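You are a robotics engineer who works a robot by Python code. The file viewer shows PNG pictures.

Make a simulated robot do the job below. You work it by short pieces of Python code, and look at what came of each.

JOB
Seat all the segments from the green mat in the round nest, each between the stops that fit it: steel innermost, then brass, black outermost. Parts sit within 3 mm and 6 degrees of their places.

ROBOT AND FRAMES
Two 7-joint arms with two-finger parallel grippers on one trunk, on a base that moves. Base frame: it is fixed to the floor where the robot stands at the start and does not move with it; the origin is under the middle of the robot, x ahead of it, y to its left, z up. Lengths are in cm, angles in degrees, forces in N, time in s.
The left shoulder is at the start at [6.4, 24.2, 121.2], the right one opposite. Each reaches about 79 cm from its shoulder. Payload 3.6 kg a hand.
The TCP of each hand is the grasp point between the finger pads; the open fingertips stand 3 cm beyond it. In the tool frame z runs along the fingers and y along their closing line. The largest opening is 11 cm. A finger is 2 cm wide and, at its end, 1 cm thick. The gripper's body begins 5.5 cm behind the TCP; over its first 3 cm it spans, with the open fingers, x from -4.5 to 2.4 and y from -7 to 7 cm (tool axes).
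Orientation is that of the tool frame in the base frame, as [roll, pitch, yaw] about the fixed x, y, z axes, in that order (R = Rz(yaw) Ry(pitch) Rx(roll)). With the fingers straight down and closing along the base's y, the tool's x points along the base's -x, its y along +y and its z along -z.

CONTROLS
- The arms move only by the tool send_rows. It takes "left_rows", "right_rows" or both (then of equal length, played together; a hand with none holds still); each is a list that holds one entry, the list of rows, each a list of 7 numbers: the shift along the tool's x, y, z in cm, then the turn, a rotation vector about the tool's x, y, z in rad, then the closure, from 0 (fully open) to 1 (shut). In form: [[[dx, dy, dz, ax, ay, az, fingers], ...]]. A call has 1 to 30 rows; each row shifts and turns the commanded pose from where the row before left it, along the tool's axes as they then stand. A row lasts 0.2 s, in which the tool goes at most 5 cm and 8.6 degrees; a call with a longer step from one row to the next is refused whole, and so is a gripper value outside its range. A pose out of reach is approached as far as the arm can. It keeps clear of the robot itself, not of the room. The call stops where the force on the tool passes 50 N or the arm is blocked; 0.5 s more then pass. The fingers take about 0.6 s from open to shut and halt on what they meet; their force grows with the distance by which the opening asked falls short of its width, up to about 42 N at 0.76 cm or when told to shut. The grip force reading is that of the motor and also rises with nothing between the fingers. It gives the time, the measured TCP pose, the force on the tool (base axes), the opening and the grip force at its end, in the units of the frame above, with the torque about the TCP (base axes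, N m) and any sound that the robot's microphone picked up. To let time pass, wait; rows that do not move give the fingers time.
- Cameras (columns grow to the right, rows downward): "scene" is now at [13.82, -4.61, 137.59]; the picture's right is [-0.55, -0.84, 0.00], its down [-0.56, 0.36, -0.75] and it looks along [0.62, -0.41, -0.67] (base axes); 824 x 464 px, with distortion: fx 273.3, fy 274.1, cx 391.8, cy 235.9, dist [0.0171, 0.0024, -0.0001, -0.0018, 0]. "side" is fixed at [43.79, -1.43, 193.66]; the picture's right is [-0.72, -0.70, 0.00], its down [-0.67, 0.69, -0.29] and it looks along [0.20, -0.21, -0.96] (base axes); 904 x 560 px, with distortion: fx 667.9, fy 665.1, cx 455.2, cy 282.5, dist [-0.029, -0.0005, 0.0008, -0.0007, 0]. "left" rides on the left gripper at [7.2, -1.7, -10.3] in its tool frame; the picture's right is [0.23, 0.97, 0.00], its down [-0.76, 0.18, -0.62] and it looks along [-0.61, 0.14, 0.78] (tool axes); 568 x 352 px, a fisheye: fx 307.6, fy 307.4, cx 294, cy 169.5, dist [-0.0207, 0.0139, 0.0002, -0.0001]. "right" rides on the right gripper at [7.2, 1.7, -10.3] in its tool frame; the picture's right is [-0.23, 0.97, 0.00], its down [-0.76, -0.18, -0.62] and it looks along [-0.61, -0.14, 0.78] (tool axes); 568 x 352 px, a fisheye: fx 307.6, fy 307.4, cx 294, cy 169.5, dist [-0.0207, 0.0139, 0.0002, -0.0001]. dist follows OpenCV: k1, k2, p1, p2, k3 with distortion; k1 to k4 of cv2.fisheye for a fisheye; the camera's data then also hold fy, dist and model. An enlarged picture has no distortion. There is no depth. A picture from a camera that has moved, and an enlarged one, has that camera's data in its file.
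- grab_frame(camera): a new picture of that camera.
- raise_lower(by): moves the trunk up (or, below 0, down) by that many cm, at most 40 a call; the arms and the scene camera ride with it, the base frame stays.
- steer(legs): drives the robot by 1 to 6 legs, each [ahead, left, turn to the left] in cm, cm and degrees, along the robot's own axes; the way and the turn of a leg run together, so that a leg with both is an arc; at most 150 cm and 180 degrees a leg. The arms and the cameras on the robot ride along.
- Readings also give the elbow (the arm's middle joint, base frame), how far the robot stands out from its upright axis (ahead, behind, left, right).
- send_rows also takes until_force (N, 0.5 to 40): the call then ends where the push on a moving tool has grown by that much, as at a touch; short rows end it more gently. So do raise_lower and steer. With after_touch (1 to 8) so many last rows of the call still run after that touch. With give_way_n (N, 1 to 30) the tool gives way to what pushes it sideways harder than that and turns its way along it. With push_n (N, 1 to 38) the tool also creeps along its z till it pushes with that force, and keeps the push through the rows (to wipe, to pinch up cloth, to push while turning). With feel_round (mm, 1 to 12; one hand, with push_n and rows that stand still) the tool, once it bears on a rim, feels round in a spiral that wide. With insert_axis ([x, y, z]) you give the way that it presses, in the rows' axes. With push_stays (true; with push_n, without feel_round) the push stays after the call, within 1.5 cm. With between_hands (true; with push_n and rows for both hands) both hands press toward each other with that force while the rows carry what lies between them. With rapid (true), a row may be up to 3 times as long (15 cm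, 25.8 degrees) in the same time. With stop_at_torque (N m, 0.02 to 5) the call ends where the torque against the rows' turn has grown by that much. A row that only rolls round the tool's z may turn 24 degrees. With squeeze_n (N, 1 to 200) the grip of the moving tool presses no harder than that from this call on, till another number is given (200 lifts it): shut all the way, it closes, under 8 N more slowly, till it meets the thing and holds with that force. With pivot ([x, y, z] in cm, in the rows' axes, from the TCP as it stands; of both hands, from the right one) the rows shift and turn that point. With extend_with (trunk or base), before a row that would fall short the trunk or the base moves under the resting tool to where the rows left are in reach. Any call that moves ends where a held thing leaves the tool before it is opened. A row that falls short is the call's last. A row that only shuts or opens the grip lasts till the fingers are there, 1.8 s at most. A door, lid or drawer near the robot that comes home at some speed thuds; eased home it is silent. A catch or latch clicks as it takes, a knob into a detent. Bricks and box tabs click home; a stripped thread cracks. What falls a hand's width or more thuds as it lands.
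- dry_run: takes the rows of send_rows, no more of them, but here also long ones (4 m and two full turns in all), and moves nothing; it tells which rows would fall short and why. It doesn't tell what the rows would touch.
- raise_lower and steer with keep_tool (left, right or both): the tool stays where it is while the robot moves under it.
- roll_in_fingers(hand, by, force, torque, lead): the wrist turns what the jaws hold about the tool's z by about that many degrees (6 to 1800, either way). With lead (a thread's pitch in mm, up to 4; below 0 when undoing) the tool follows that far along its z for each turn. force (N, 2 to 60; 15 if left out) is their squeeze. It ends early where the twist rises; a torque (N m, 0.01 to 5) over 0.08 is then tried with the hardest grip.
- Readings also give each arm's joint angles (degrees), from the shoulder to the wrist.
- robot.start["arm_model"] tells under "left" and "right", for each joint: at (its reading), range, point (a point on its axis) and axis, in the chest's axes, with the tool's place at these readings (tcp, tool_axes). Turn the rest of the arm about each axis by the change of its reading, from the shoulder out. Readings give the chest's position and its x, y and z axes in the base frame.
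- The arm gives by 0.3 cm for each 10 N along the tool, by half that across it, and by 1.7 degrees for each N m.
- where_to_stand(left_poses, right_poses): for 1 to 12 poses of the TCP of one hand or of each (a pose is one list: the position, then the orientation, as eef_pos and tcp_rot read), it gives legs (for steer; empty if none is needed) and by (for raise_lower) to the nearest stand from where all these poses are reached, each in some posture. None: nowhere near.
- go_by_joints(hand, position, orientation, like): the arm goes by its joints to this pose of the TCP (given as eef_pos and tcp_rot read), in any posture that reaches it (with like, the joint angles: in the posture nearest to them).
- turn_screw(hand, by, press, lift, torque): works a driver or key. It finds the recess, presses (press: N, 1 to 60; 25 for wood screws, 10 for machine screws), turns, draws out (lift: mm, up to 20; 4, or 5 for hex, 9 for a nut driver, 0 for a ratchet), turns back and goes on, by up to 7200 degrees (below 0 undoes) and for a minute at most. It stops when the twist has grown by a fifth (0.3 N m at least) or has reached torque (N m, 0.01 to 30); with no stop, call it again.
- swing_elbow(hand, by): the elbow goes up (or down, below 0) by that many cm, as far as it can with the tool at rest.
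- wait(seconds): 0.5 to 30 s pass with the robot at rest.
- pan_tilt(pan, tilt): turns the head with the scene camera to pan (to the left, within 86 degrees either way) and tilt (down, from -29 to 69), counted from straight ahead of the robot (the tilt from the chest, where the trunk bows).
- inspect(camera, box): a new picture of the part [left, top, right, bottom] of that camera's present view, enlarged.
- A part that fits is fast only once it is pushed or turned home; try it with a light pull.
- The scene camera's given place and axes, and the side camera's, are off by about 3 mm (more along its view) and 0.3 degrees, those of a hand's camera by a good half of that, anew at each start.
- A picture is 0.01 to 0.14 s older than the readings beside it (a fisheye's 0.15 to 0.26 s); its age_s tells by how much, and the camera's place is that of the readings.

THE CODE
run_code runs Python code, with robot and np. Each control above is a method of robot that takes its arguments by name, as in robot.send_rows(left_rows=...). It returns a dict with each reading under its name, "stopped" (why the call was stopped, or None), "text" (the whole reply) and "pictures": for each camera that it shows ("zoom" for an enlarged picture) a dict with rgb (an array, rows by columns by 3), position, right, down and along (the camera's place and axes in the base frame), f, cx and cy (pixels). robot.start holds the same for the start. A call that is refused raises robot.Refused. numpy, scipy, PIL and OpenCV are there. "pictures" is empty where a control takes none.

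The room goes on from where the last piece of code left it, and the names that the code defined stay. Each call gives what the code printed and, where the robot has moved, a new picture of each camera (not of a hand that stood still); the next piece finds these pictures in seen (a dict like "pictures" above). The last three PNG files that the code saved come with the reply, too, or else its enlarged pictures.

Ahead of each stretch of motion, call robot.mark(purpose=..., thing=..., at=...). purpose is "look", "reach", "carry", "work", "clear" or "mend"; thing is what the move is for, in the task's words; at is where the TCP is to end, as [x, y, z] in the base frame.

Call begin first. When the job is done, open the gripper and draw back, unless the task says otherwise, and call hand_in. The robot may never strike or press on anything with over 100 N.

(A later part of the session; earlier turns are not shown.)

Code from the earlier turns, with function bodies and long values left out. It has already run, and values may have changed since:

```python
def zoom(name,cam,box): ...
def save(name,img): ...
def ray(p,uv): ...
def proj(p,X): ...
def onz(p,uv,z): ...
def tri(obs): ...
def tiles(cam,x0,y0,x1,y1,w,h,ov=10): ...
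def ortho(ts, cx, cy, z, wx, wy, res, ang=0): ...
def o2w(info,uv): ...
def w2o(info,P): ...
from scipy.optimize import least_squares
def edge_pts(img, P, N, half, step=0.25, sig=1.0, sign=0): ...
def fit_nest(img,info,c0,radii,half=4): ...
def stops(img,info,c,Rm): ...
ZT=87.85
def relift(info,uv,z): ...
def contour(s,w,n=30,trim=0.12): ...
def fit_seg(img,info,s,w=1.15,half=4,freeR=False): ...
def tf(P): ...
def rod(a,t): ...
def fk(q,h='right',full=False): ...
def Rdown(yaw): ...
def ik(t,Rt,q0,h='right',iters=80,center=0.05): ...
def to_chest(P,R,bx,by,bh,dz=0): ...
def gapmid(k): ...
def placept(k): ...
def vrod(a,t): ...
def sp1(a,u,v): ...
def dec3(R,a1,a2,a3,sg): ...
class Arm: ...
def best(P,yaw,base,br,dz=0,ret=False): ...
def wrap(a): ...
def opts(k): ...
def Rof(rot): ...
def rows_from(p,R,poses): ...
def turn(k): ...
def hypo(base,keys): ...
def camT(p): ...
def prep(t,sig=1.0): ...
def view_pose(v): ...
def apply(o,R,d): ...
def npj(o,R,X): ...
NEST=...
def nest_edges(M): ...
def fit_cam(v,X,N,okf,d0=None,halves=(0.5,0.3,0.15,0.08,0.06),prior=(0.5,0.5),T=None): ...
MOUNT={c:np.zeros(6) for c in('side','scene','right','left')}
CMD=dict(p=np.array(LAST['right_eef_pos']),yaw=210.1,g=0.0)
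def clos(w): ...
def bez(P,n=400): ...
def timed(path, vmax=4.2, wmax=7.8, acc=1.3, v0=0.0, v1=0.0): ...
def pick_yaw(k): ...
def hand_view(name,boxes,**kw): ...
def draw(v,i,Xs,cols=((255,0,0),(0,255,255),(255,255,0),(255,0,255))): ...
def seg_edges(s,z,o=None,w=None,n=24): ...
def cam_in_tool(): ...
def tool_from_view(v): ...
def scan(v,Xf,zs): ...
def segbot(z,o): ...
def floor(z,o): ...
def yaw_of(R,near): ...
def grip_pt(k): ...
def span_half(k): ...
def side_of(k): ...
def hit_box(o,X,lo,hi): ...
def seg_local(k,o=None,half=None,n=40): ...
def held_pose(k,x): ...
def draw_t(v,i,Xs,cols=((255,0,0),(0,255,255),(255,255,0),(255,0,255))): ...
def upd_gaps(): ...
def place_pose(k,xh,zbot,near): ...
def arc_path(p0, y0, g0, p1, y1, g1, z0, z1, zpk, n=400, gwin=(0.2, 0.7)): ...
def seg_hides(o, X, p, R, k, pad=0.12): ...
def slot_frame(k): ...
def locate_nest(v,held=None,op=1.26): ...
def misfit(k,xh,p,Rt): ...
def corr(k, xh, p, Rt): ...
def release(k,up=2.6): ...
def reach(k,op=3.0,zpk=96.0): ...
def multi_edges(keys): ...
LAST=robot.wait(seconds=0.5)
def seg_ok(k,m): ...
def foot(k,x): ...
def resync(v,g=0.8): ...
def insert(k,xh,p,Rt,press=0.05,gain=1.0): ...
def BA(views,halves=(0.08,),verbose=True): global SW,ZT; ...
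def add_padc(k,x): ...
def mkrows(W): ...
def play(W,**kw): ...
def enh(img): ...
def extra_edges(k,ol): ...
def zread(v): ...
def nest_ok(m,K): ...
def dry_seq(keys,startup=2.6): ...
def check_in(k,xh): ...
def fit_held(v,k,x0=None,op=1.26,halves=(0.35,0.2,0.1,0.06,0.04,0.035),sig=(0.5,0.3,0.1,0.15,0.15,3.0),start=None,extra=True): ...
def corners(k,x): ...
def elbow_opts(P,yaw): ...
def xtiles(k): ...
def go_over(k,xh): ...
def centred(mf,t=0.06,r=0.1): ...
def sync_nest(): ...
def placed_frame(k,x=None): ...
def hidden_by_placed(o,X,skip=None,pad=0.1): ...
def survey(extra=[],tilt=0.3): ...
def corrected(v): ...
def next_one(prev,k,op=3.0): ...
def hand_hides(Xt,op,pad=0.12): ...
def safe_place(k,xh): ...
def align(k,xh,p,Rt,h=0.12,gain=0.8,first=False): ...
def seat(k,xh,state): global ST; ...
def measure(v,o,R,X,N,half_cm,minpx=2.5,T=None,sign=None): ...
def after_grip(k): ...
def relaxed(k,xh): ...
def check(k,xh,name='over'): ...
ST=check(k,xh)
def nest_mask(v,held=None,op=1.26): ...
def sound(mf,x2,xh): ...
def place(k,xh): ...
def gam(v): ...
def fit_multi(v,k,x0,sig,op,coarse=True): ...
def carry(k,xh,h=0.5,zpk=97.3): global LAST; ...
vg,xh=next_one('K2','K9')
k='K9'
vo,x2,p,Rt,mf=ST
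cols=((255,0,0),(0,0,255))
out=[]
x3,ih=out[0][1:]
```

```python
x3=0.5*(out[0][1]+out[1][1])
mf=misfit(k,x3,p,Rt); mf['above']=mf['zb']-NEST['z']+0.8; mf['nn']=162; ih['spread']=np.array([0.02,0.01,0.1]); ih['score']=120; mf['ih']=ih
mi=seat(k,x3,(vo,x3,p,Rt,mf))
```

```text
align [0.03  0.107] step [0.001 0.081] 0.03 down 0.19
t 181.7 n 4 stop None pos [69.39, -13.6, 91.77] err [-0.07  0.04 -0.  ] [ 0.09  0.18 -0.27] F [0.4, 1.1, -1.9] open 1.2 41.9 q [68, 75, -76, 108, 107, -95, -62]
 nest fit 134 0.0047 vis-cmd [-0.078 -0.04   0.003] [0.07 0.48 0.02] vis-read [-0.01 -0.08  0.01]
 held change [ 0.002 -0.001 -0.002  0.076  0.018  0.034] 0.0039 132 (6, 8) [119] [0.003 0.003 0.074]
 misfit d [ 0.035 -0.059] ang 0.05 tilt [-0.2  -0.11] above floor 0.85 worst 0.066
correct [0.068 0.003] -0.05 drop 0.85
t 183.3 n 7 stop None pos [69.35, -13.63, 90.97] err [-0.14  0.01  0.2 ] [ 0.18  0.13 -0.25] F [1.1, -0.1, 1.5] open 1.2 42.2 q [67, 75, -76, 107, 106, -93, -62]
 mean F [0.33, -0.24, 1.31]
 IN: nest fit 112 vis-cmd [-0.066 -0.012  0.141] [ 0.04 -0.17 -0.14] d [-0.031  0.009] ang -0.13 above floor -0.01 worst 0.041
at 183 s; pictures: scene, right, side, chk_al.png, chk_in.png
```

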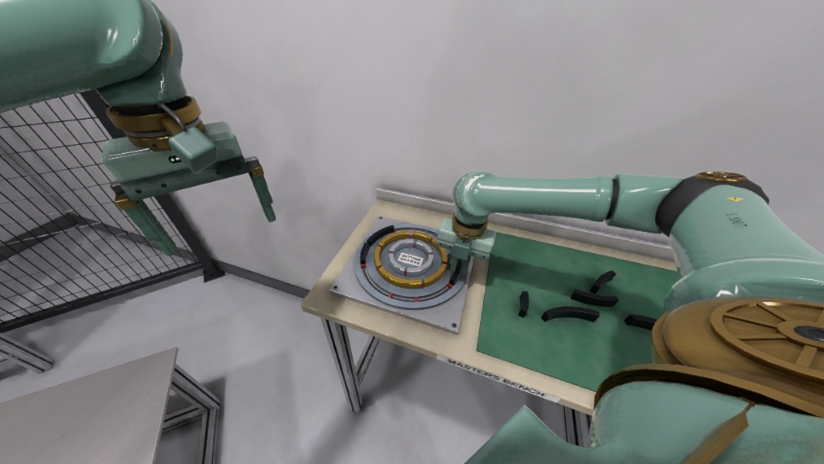

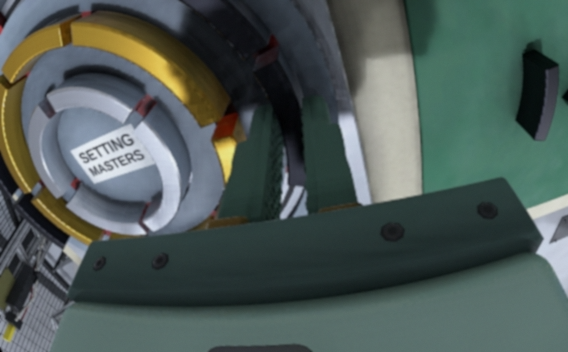

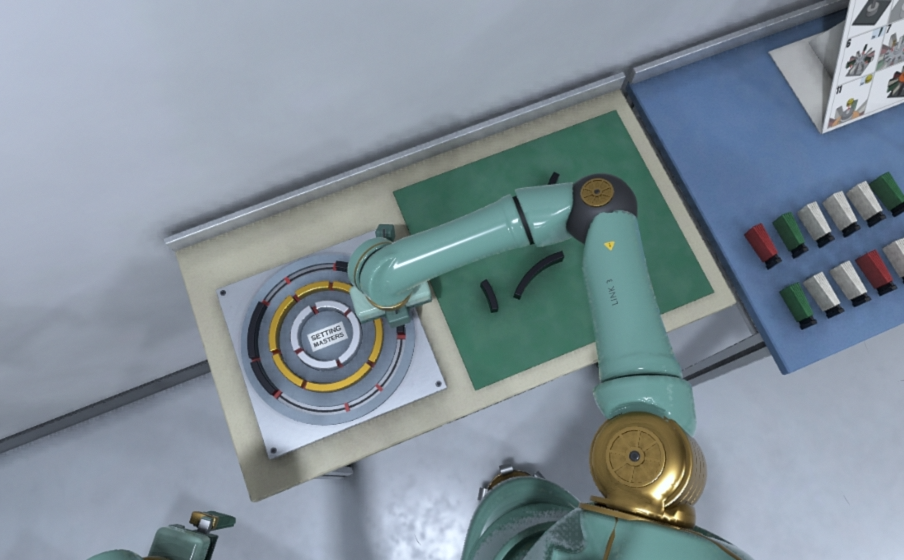

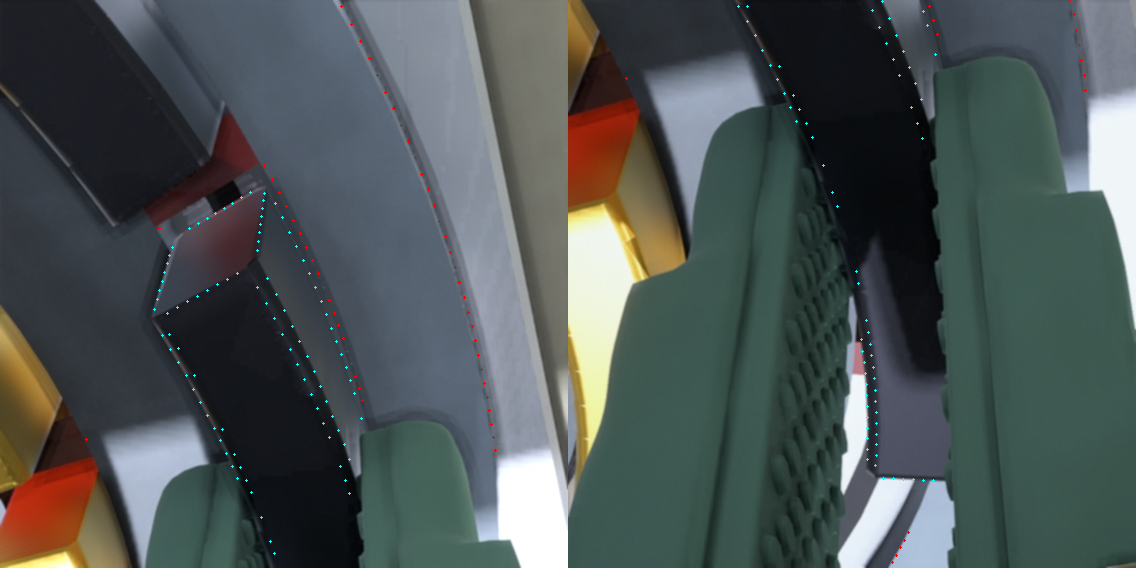

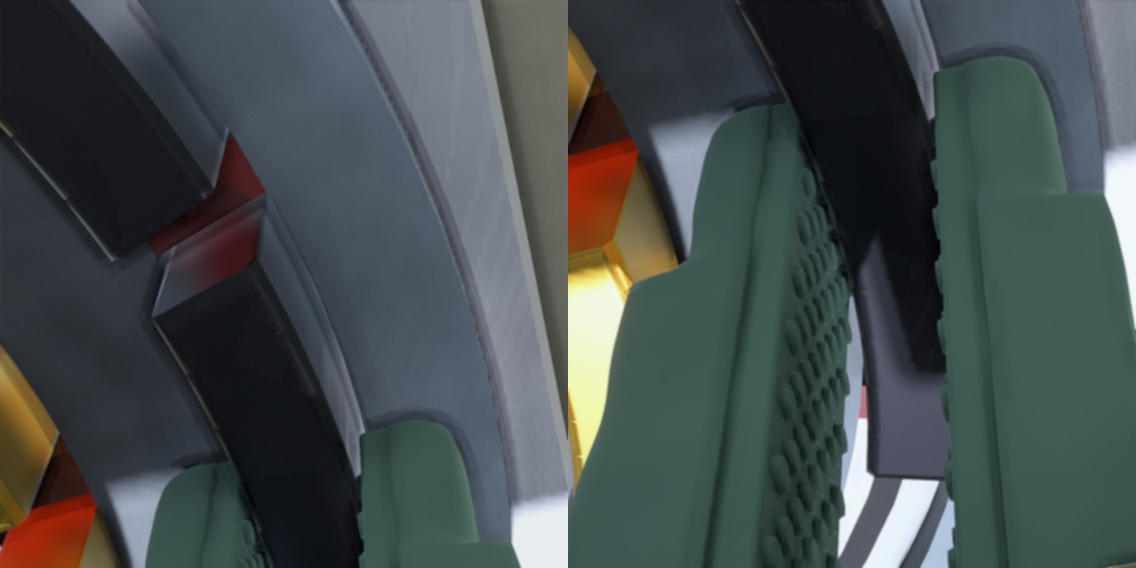

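```python
def locate_nest(v,held=None,op=1.26):
    X,N,K=nest_edges(NEST); v['nestmask']=nest_mask(v,held,op); o0,R0=view_pose(v); dp=MOUNT[v['cam']]; d=v['d'].copy()
    for h in(0.4,0.28,0.18,0.1,0.06,0.05):
        v['d']=d; vis=v['nestmask'](X); o,R=apply(o0,R0,d); m=measure(v,o,R,X,N,h); ok=nest_ok(m,K)&vis
        Xo=X[ok]; xm=m['x'][ok]; n=m['n'][ok]; dep=m['dep'][ok]; s0=max(0.012,h/5); w=np.where(K[ok]>0,1.4,0.8)
        def f(d):
            o,R=apply(o0,R0,d); x,_=npj(o,R,Xo); return np.r_[((x-xm)*n).sum(1)*dep*w/s0,(d-dp)[:3]/0.12,(d-dp)[3:]/0.06]
        def rho(z):
            r=np.stack([np.log1p(z),1/(1+z),-1/(1+z)**2]); r[0,-6:]=z[-6:]; r[1,-6:]=1; r[2,-6:]=0; return r
        sol=least_squares(f,d,loss=rho); d=sol.x
    v['d']=d; v['nstop']=int((K[ok]==1).sum()); return X,ok,np.median(np.abs(sol.fun[:-6]/w))*s0
print(dry_seq(['K4','K8'])[:150])
vg,xh=next_one('K9','K4'); k='K4'; print(LAST['right_elbow'])
```

```text
every row is in reach
t 184.8 n 4 stop None pos [69.37, -13.65, 93.43] err [-0.12 -0.01  0.06] [ 0.18  0.13 -0.25] F [-0.3, -0.7, -0.1] open 2.27 0.0 q [69, 76, -74, 109, 110, -98, -60]
t 187.5 n 11 stop None pos [60.55, -26.84, 89.57] err [-0.13 -0.18 -0.02] [ 0.13  0.27 -0.45] F [0.6, -0.2, 0.2] open 1.2 41.8 q [67, 102, -91, 123, 98, -72, -81]
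 held K4 side 1.0 [-0.07   0.054  1.586  0.536  0.107  0.515] z prior 1.64 1.63 err 0.0048 129 (5, 8) 102 [0.001 0.001 0.022]
[43.46, -45.02, 122.91]
at 188 s; pictures: scene, right, side, held.png
```

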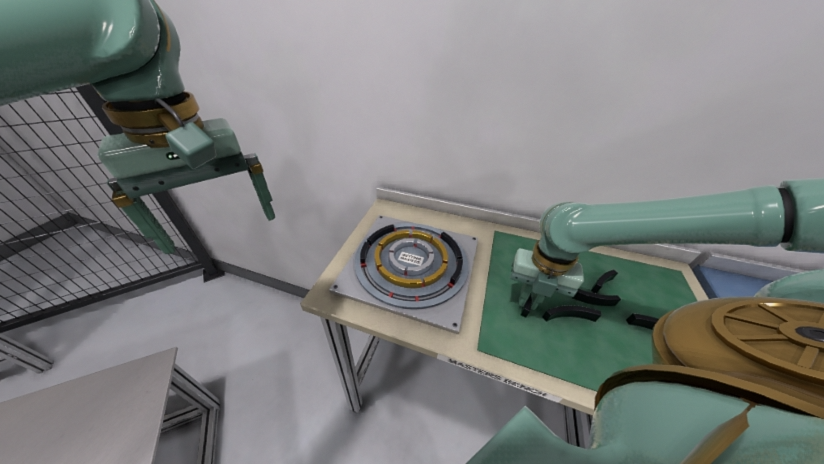

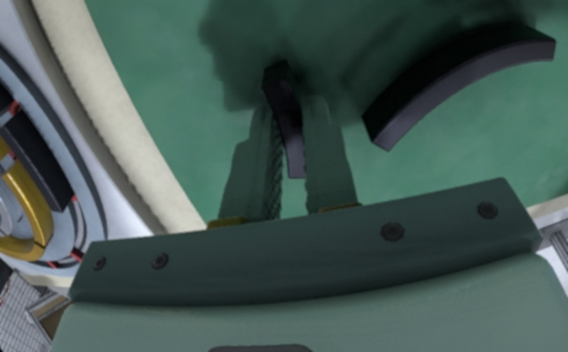

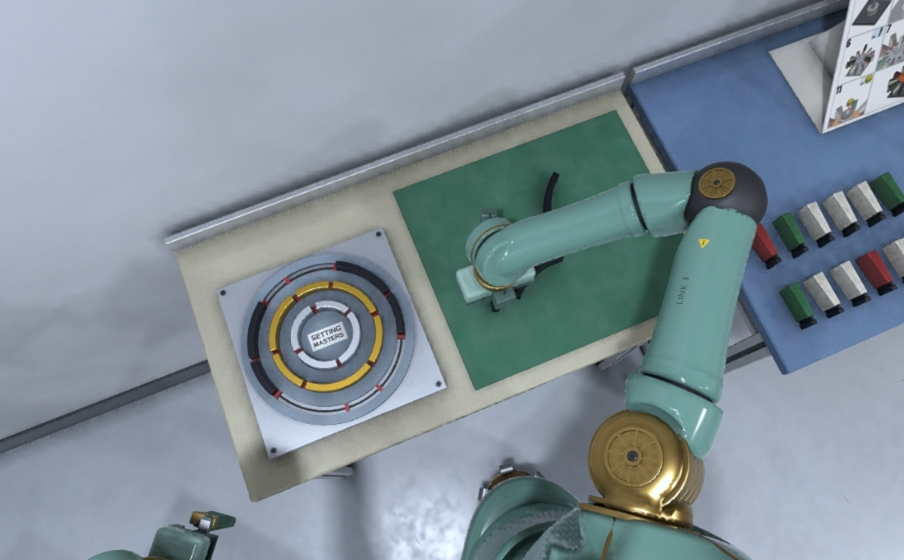

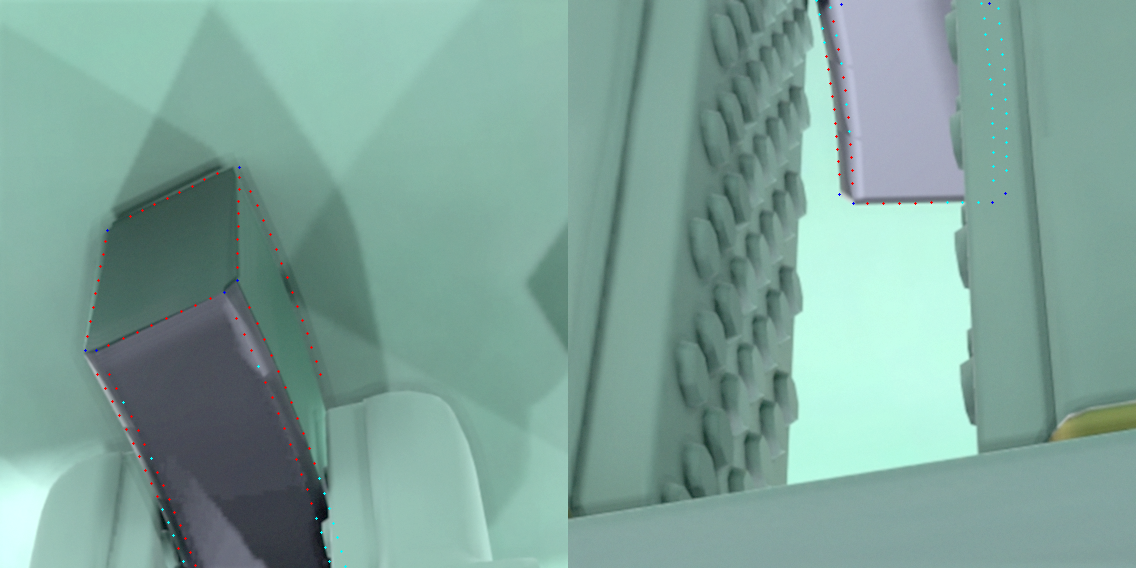

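```python
_sound=sound
def sound(mf,x2,xh): return _sound(mf,x2,xh) and sum(mf['ih']['nend'])>=5
mi=safe_place(k,xh)
```

```text
t 191.7 n 20 stop None pos [63.39, -0.11, 91.82] err [0.12 0.12 0.04] [-0.14 -0.17 -0.16] F [-0.2, 1.0, -0.8] open 1.17 41.8 q [74, 56, -80, 114, 106, -104, 43]
 nest fit 305 0.0046 vis-cmd [ 0.005 -0.002 -0.021] [-0.08 -0.07 -0.  ] vis-read [-0.11 -0.12 -0.06]
 held change [-0.007 -0.038  0.011 -1.049  0.111 -0.159] 0.004 111 (5, 8) [93, 95] [0.017 0.011 0.452]
 misfit d [-0.002  0.008] ang 0.16 tilt [-0.43 -0.28] above floor 1.22 worst 0.009
correct [-0.     0.009] -0.16 drop 1.22
t 193.4 n 8 stop None pos [63.37, -0.26, 90.6] err [ 0.1  -0.03  0.18] [-0.05 -0.19  0.01] F [-1.3, -0.4, 1.2] open 1.17 41.8 q [72, 56, -80, 112, 104, -102, 42]
 mean F [-0.27, -0.16, 0.55]
 IN: nest fit 244 vis-cmd [0.013 0.008 0.11 ] [-0.01 -0.08  0.04] d [-0.007 -0.012] ang 0.13 above floor -0.02 worst 0.016
[58.4, -28.65, 112.94]
at 193 s; pictures: scene, right, side, chk_over.png, chk_in.png
```

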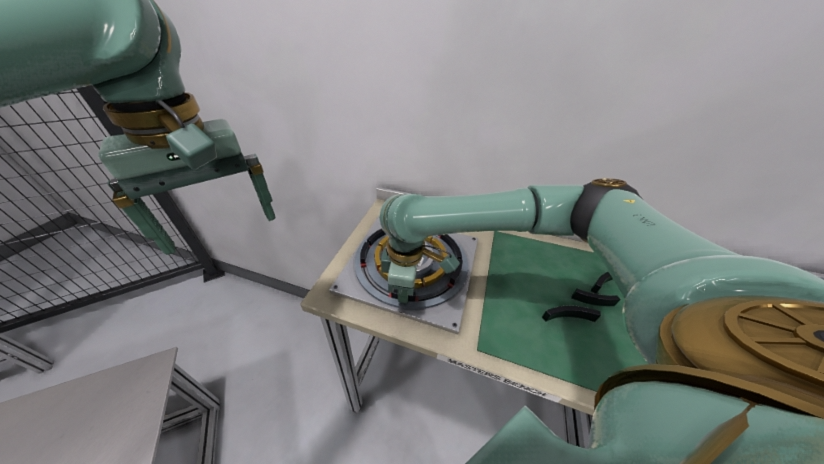

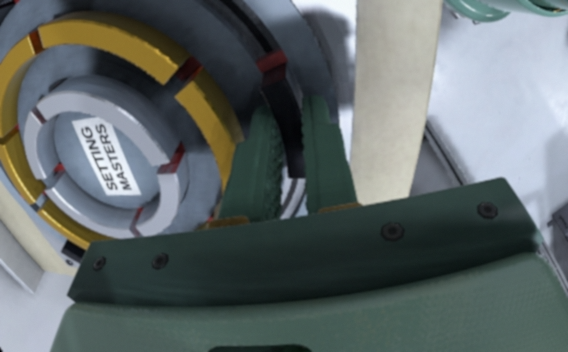

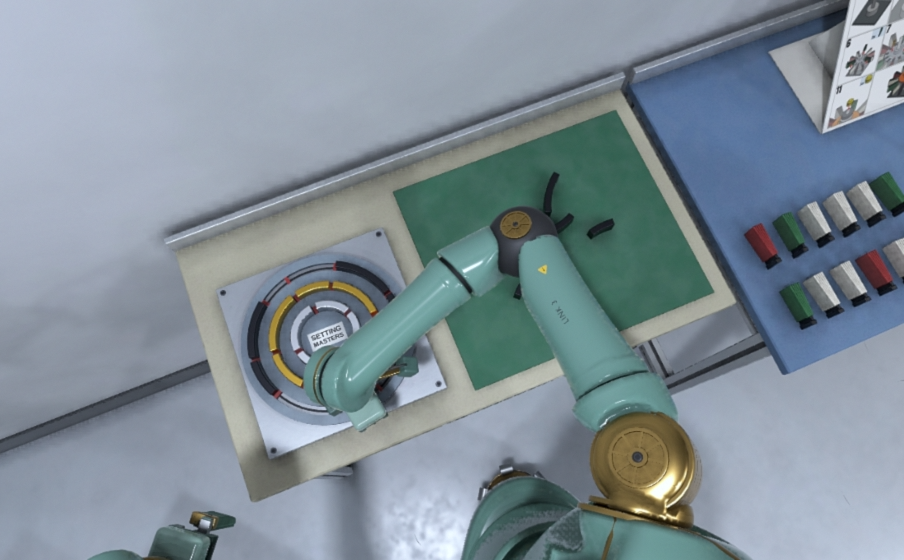

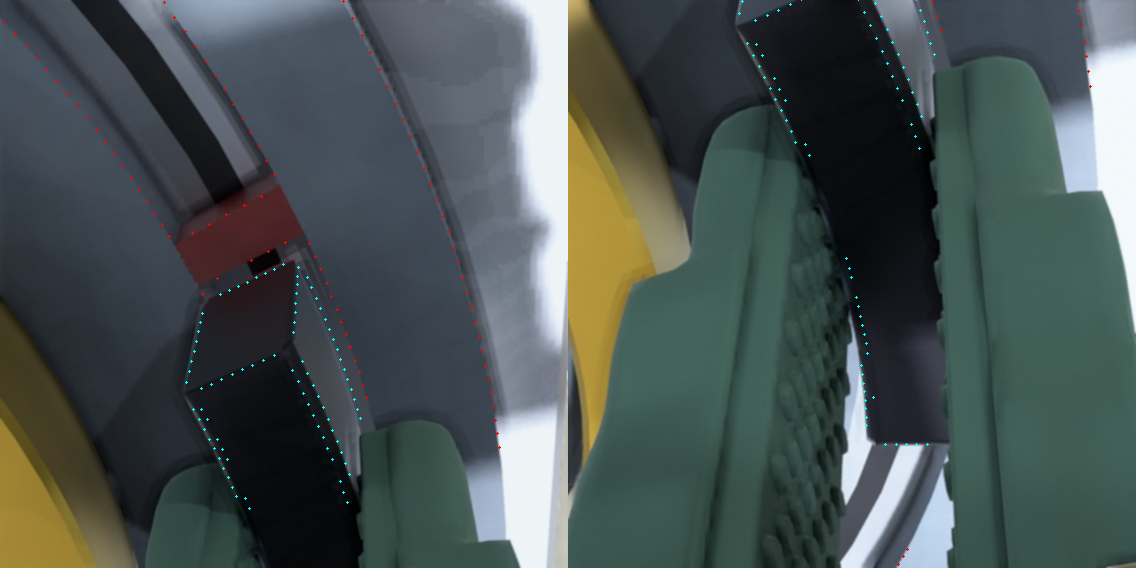

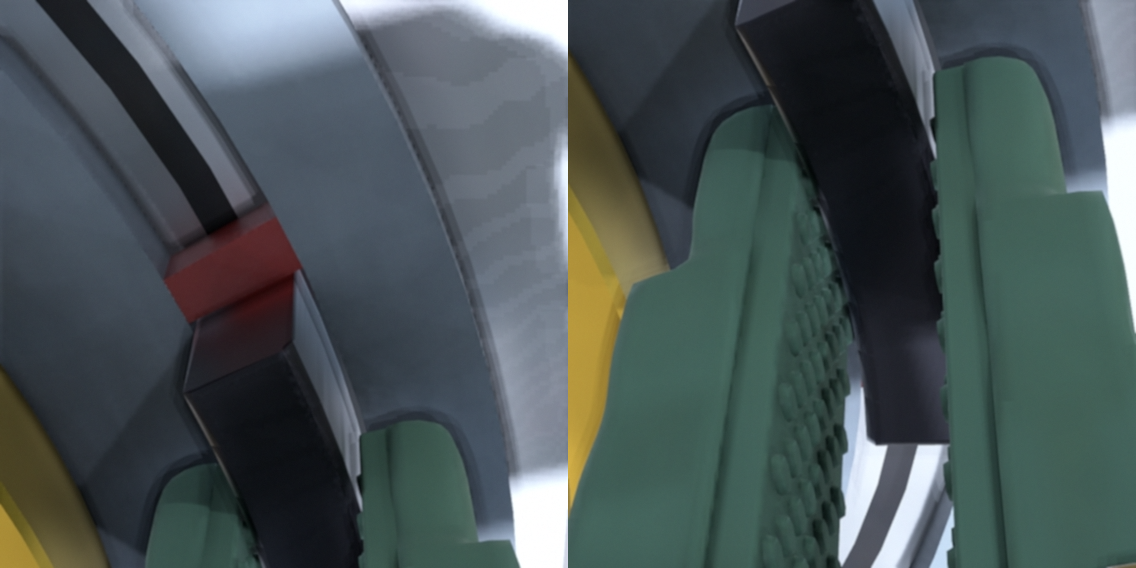

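```python
print(dry_seq(['K8','K6'])[:150])
vg,xh=next_one('K4','K8'); k='K8'; print(LAST['right_elbow'])
```

```text
every row is in reach
t 194.9 n 4 stop None pos [63.31, -0.2, 93.08] err [0.04 0.03 0.06] [-0.02 -0.1  -0.09] F [-0.6, 0.5, 0.0] open 2.28 0.0 q [75, 57, -80, 114, 109, -105, 44]
t 199.2 n 19 stop None pos [55.35, -48.68, 89.59] err [-0.09 -0.01  0.  ] [ 0.25  0.12 -0.24] F [1.4, -1.2, 0.5] open 1.18 41.9 q [83, 125, -110, 102, 111, -68, -48]
 held K8 side -1.0 [-0.241 -0.033  1.707  0.553 -0.091 -0.325] z prior 1.67 1.72 err 0.0029 98 (8, 1) 86 [0.003 0.001 0.013]
[30.89, -47.7, 123.75]
at 199 s; pictures: scene, right, side, held.png
```

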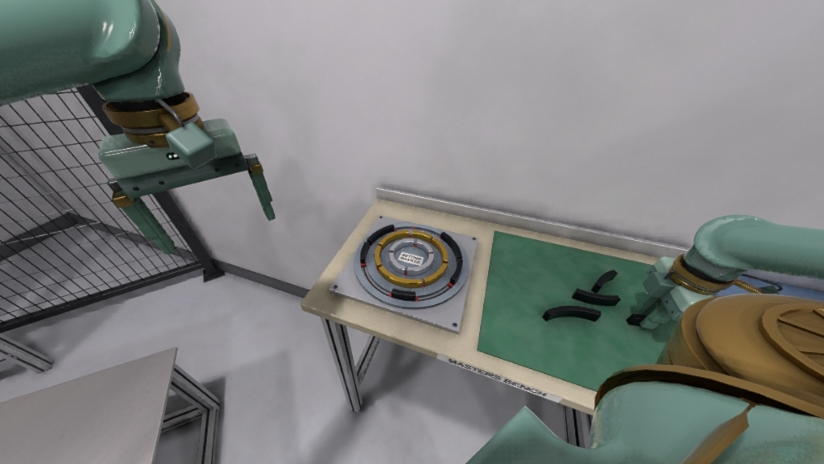

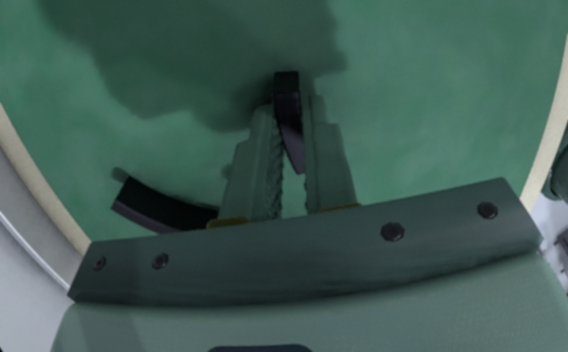

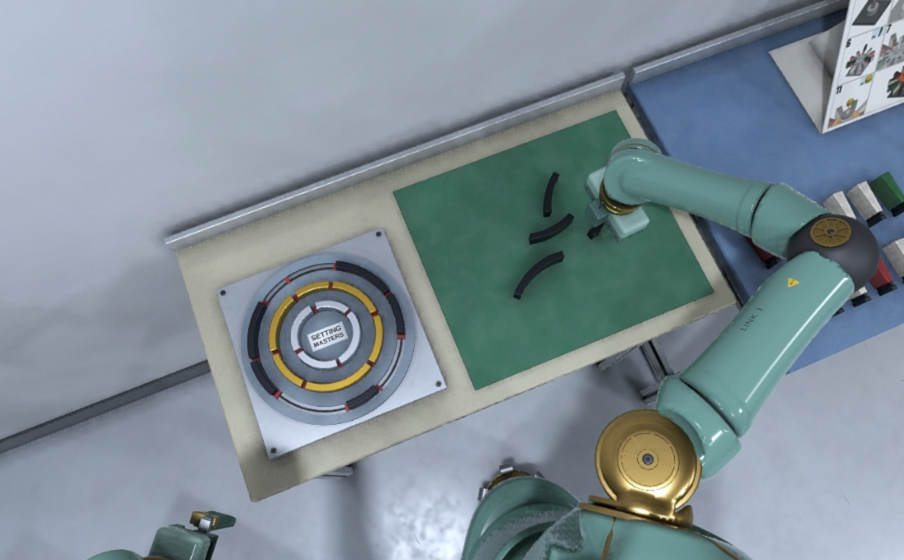

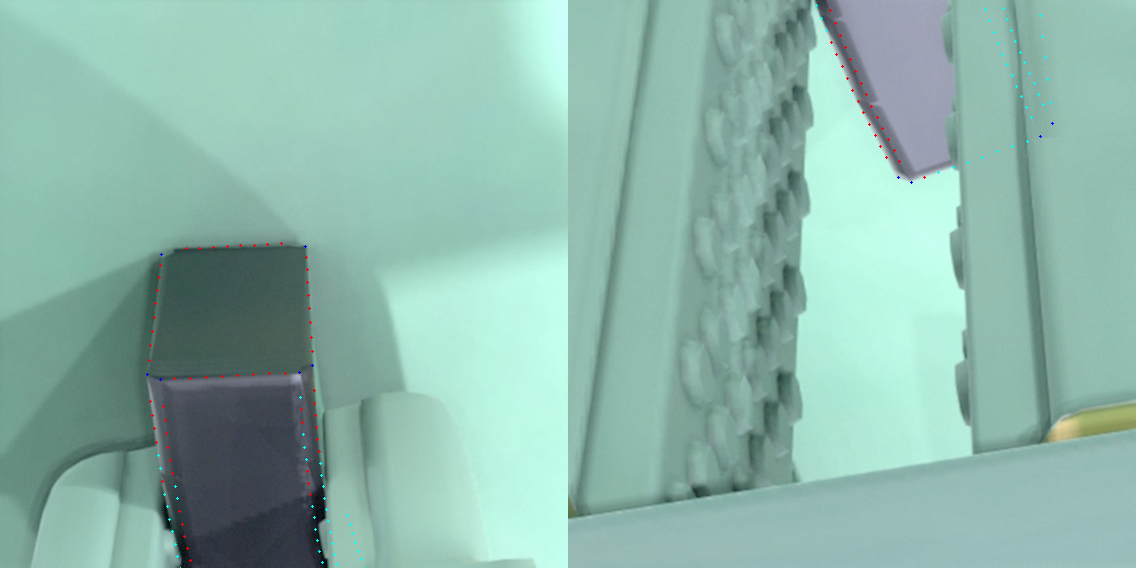

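```python
mi=safe_place(k,xh)
```

```text
t 204.1 n 24 stop None pos [86.84, -2.52, 91.86] err [-0.02 -0.02 -0.05] [-0.21  0.19 -0.25] F [-0.2, -0.3, -0.2] open 1.18 42.3 q [81, 32, -72, 36, 106, -102, -29]
 nest fit 256 0.0037 vis-cmd [ 0.034 -0.078 -0.032] [-0.1   0.11 -0.2 ] vis-read [ 0.06 -0.06  0.01]
 held change [ 0.117  0.087  0.003 -0.234 -0.114 -1.093] 0.0064 106 (4, 0) [46, 47] [0.093 0.056 0.485]
 misfit d [-0.054 -0.194] ang 0.89 tilt [-0.2  -0.11] above floor 1.21 worst 0.197
NOT sound
[61.23, -15.48, 114.69]
at 204 s; pictures: scene, right, side, chk_over.png
```

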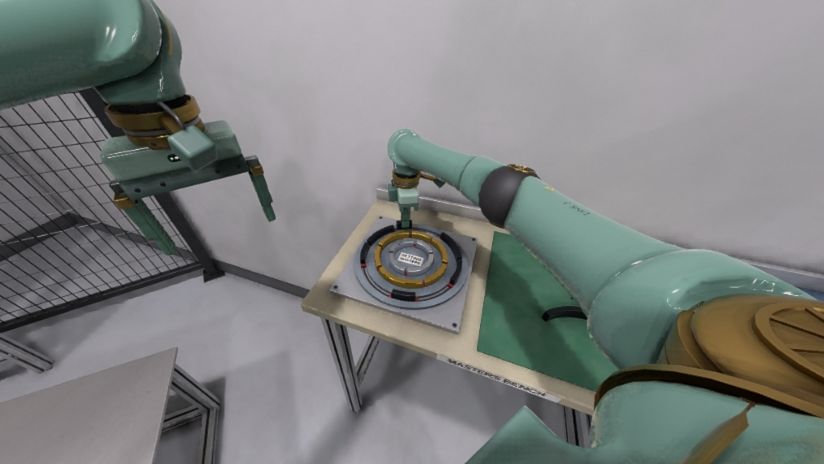

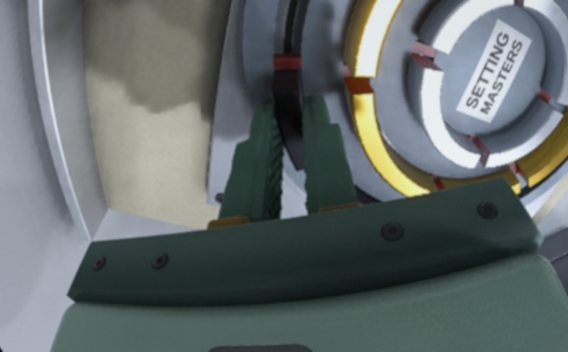

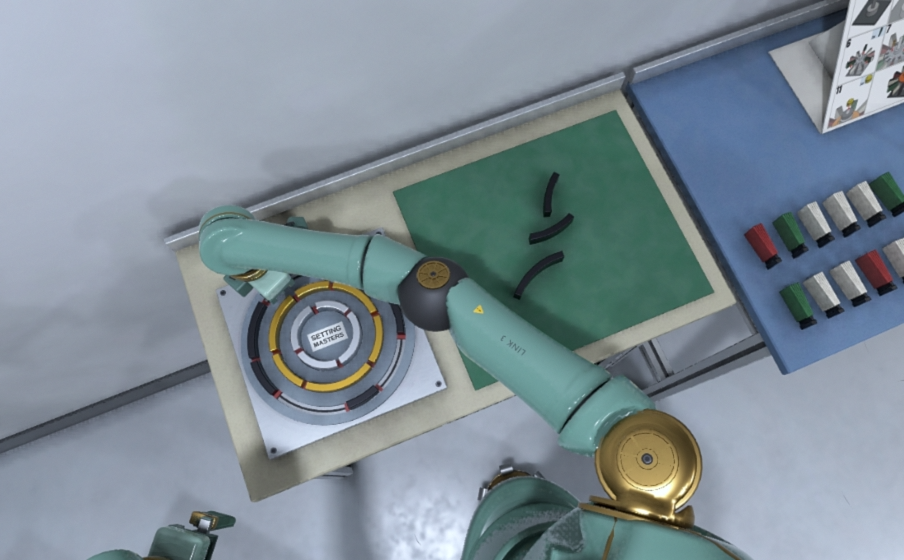

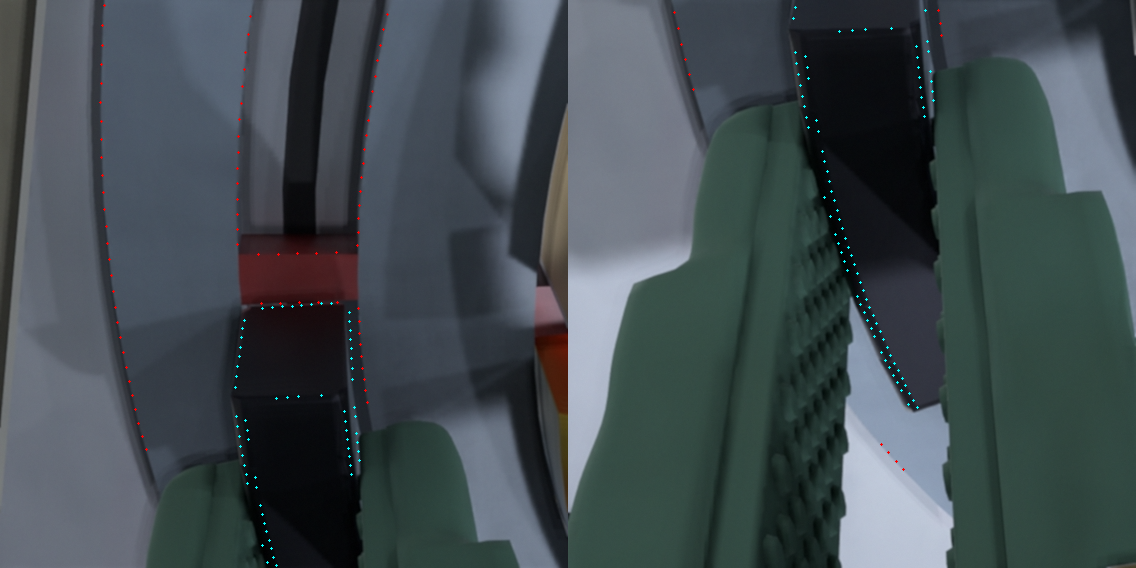

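```python
def free_fit(v,k,xh,op):
    out=[]; x0=relaxed(k,xh)
    for dz in (0,0.1,0.2,0.3,0.4):
      for dx in(-0.04,0.04):
        for pit in (-1.2,0,1.2):
            s=x0.copy(); s[2]+=dz; s[0]+=dx; s[4]=pit; xp=x0.copy(); xp[2]+=0.15
            x_,ih=fit_held(gam(v),k,x0=xp,sig=(0.15,0.06,0.3,0.6,1.0,2),op=op,start=s,halves=(0.08,0.05,0.04,0.035))
            idx=np.where(ih['ok'])[0]; w=np.where((idx>=80)&(idx<96),3.0,1.0); out.append(((w*np.exp(-0.5*(ih['res']/0.008)**2)).sum(),x_,ih))
    out.sort(key=lambda c:-c[0]); return out
vo,x2,p,Rt,mf=ST
out=free_fit(vo,k,xh,1.18)
for sc,x_,ih in out[:7]: m_=misfit(k,x_,p,Rt); print(round(sc),x_.round(3),round(ih['err'],4),ih['nend'],m_['d'].round(3),round(m_['ang'],2),round(m_['zb']-NEST['z']+0.8,2))
x3,ih=out[0][1:]
save('a',np.hstack([enh(draw_t(vo,i,[corners(k,xh),corners(k,x3),ih['X'][ih['ok']]],cols=((255,0,0),(0,0,255),(255,255,0)))) for i in(6,7)]))
```

```text
76 [-0.187 -0.043  1.953  0.257  0.218 -0.556] 0.0025 (6, 1) [ 0.039 -0.151] 0.03 0.97
75 [-0.187 -0.043  1.953  0.258  0.206 -0.555] 0.0025 (6, 1) [ 0.04  -0.151] 0.03 0.97
73 [-0.221 -0.061  2.045  0.265  0.659 -0.223] 0.0047 (7, 1) [ 0.058 -0.138] -0.3 0.88
72 [-0.221 -0.061  2.044  0.262  0.661 -0.214] 0.0046 (7, 1) [ 0.058 -0.138] -0.31 0.88
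72 [-0.196 -0.045  1.968  0.302  0.061 -0.563] 0.0037 (6, 1) [ 0.044 -0.135] 0.04 0.96
72 [-0.196 -0.044  1.968  0.306  0.057 -0.565] 0.0035 (6, 1) [ 0.044 -0.135] 0.04 0.96
71 [-0.21  -0.048  1.986  0.345 -0.073 -0.558] 0.0042 (5, 1) [ 0.049 -0.115] 0.03 0.94
at 204 s; pictures: a.png
```

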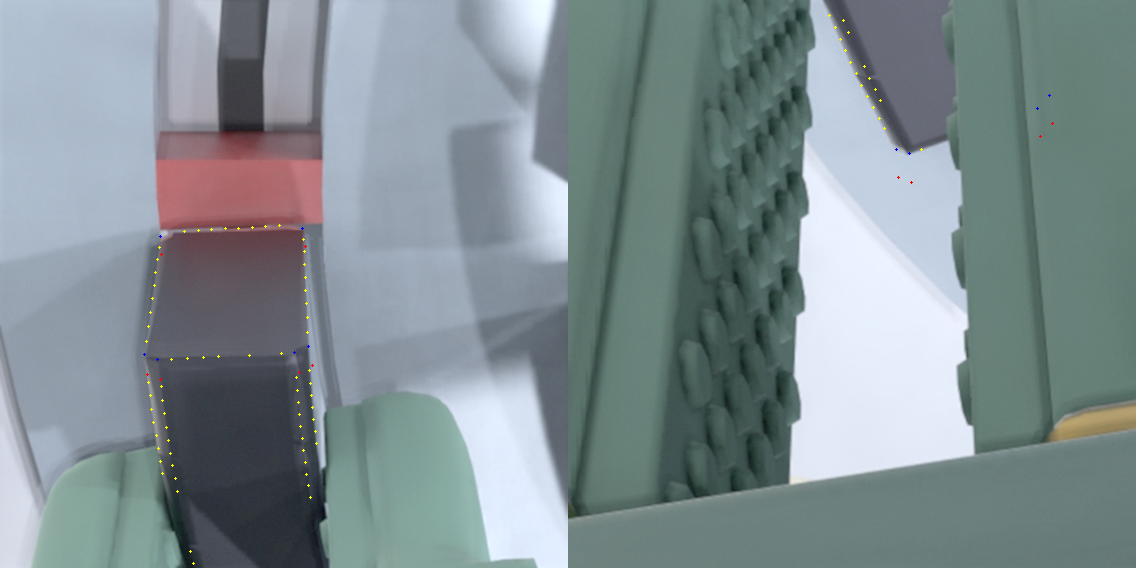

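```python
x3=0.5*(out[0][1]+out[4][1])
mf=misfit(k,x3,p,Rt); mf['above']=mf['zb']-NEST['z']+0.8; mf['nn']=256; ih['spread']=np.array([0.02,0.01,0.1]); ih['score']=76; mf['ih']=ih
mi=seat(k,x3,(vo,x3,p,Rt,mf))
```

```text
align [-0.051  0.14 ] step [-0.035  0.105] -0.04 down 0.04
t 205.0 n 4 stop None pos [86.83, -2.34, 91.86] err [ 0.    0.06 -0.  ] [-0.21  0.19 -0.22] F [0.8, 0.9, -0.2] open 1.18 41.8 q [81, 32, -72, 36, 106, -102, -28]
 nest fit 256 0.0038 vis-cmd [ 0.036 -0.065 -0.001] [-0.12  0.15 -0.14] vis-read [ 0.03 -0.12  0.  ]
 held change [ 0.    -0.    -0.001  0.014  0.08  -0.011] 0.0033 98 (8, 1) [78] [0.017 0.001 0.072]
 misfit d [ 0.014 -0.028] ang 0.07 tilt [-0.13  0.33] above floor 0.95 worst 0.030
correct [-0.016  0.027] -0.07 drop 0.95
t 206.6 n 7 stop None pos [86.86, -2.4, 90.96] err [ 0.04 -0.01  0.2 ] [-0.01  0.1  -0.19] F [-0.8, -0.5, 2.4] open 1.18 41.8 q [80, 31, -72, 34, 106, -100, -30]
 mean F [-0.53, -0.53, 2.16]
 IN: nest fit 250 vis-cmd [ 0.044 -0.071  0.139] [ 0.03  0.14 -0.13] d [ 0.017 -0.011] ang 0.06 above floor -0.01 worst 0.021
at 207 s; pictures: scene, right, side, chk_al.png, chk_in.png
```

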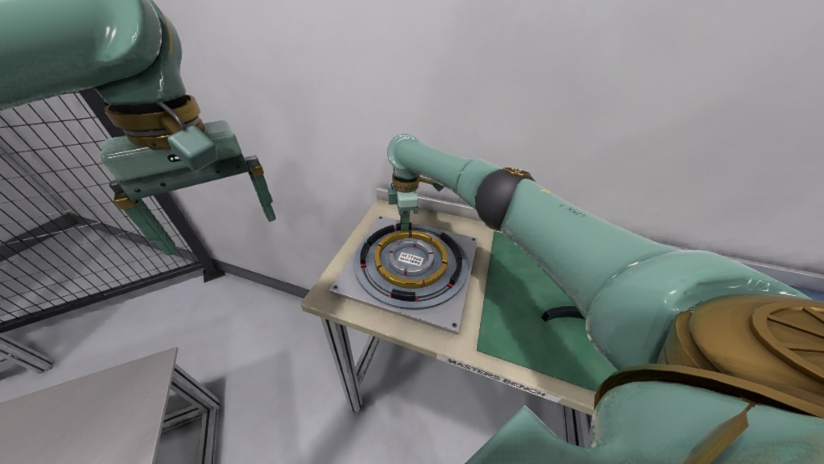

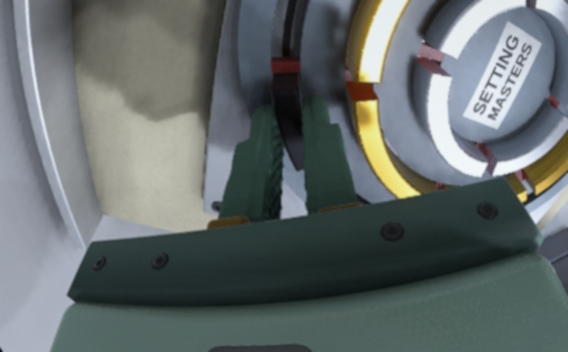

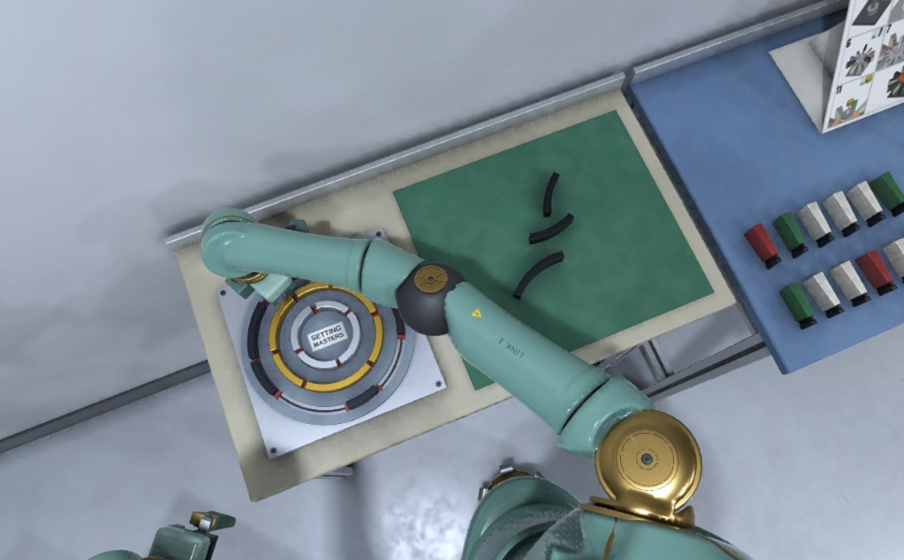

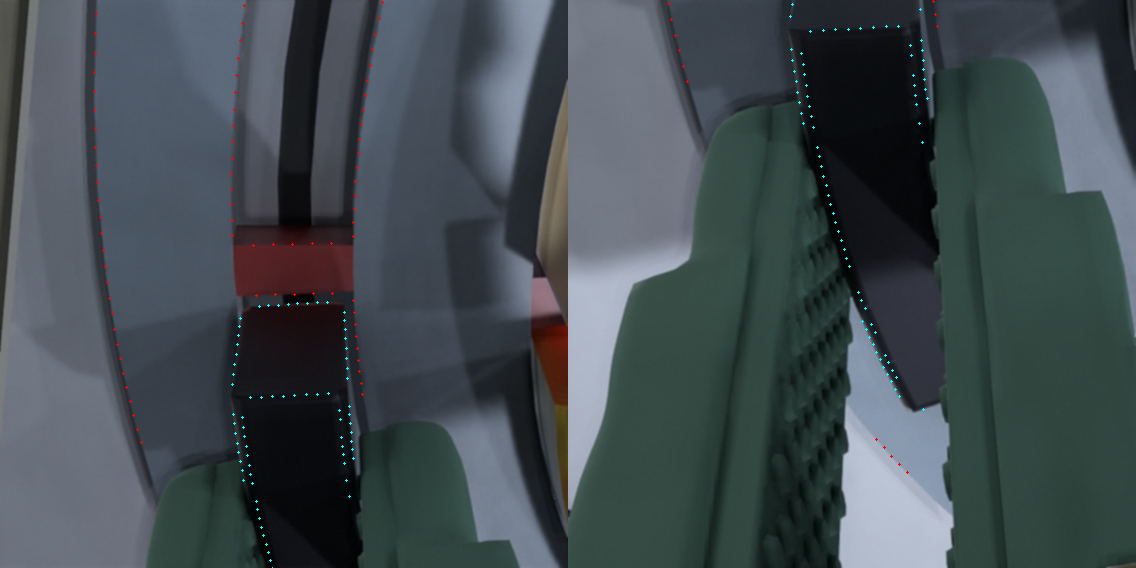

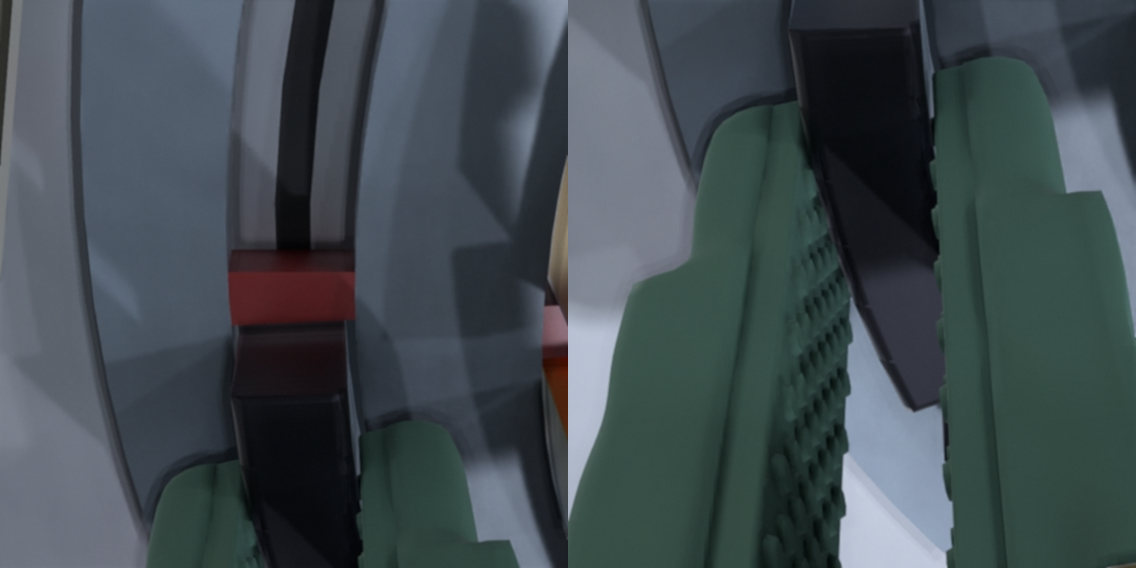

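```python
OFF=np.array([0,0.05,0.15])
def place(k,xh):
    CMD['p'][2]+=0.5*(xh[2]+ZT-CMD['p'][2]); carry(k,0.5*(xh+relaxed(k,xh)),h=0.55); return seat(k,xh,check(k,xh))
print(dry_seq(['K6','K7','K5'])[:150])
vg,xh=next_one('K8','K6'); k='K6'; print(LAST['right_elbow'])
```

```text
every row is in reach
t 208.1 n 4 stop None pos [86.85, -2.26, 93.24] err [ 0.03  0.13 -0.12] [-0.11  0.09 -0.19] F [-0.3, 0.6, -0.4] open 2.25 0.0 q [82, 33, -72, 38, 107, -104, -27]
t 212.1 n 18 stop None pos [60.91, -42.51, 89.47] err [-0.08 -0.08 -0.02] [-0.19  0.06  0.06] F [-1.2, -0.4, 1.0] open 1.2 42.0 q [72, 114, -100, 104, 110, -65, -38]
 held K6 side 1.0 [-0.187  0.01   1.579 -0.002 -0.062  0.213] z prior 1.59 1.51 err 0.004 147 (6, 8) 129 [0.004 0.001 0.016]
[37.7, -47.14, 124.83]
at 212 s; pictures: scene, right, side, held.png
```

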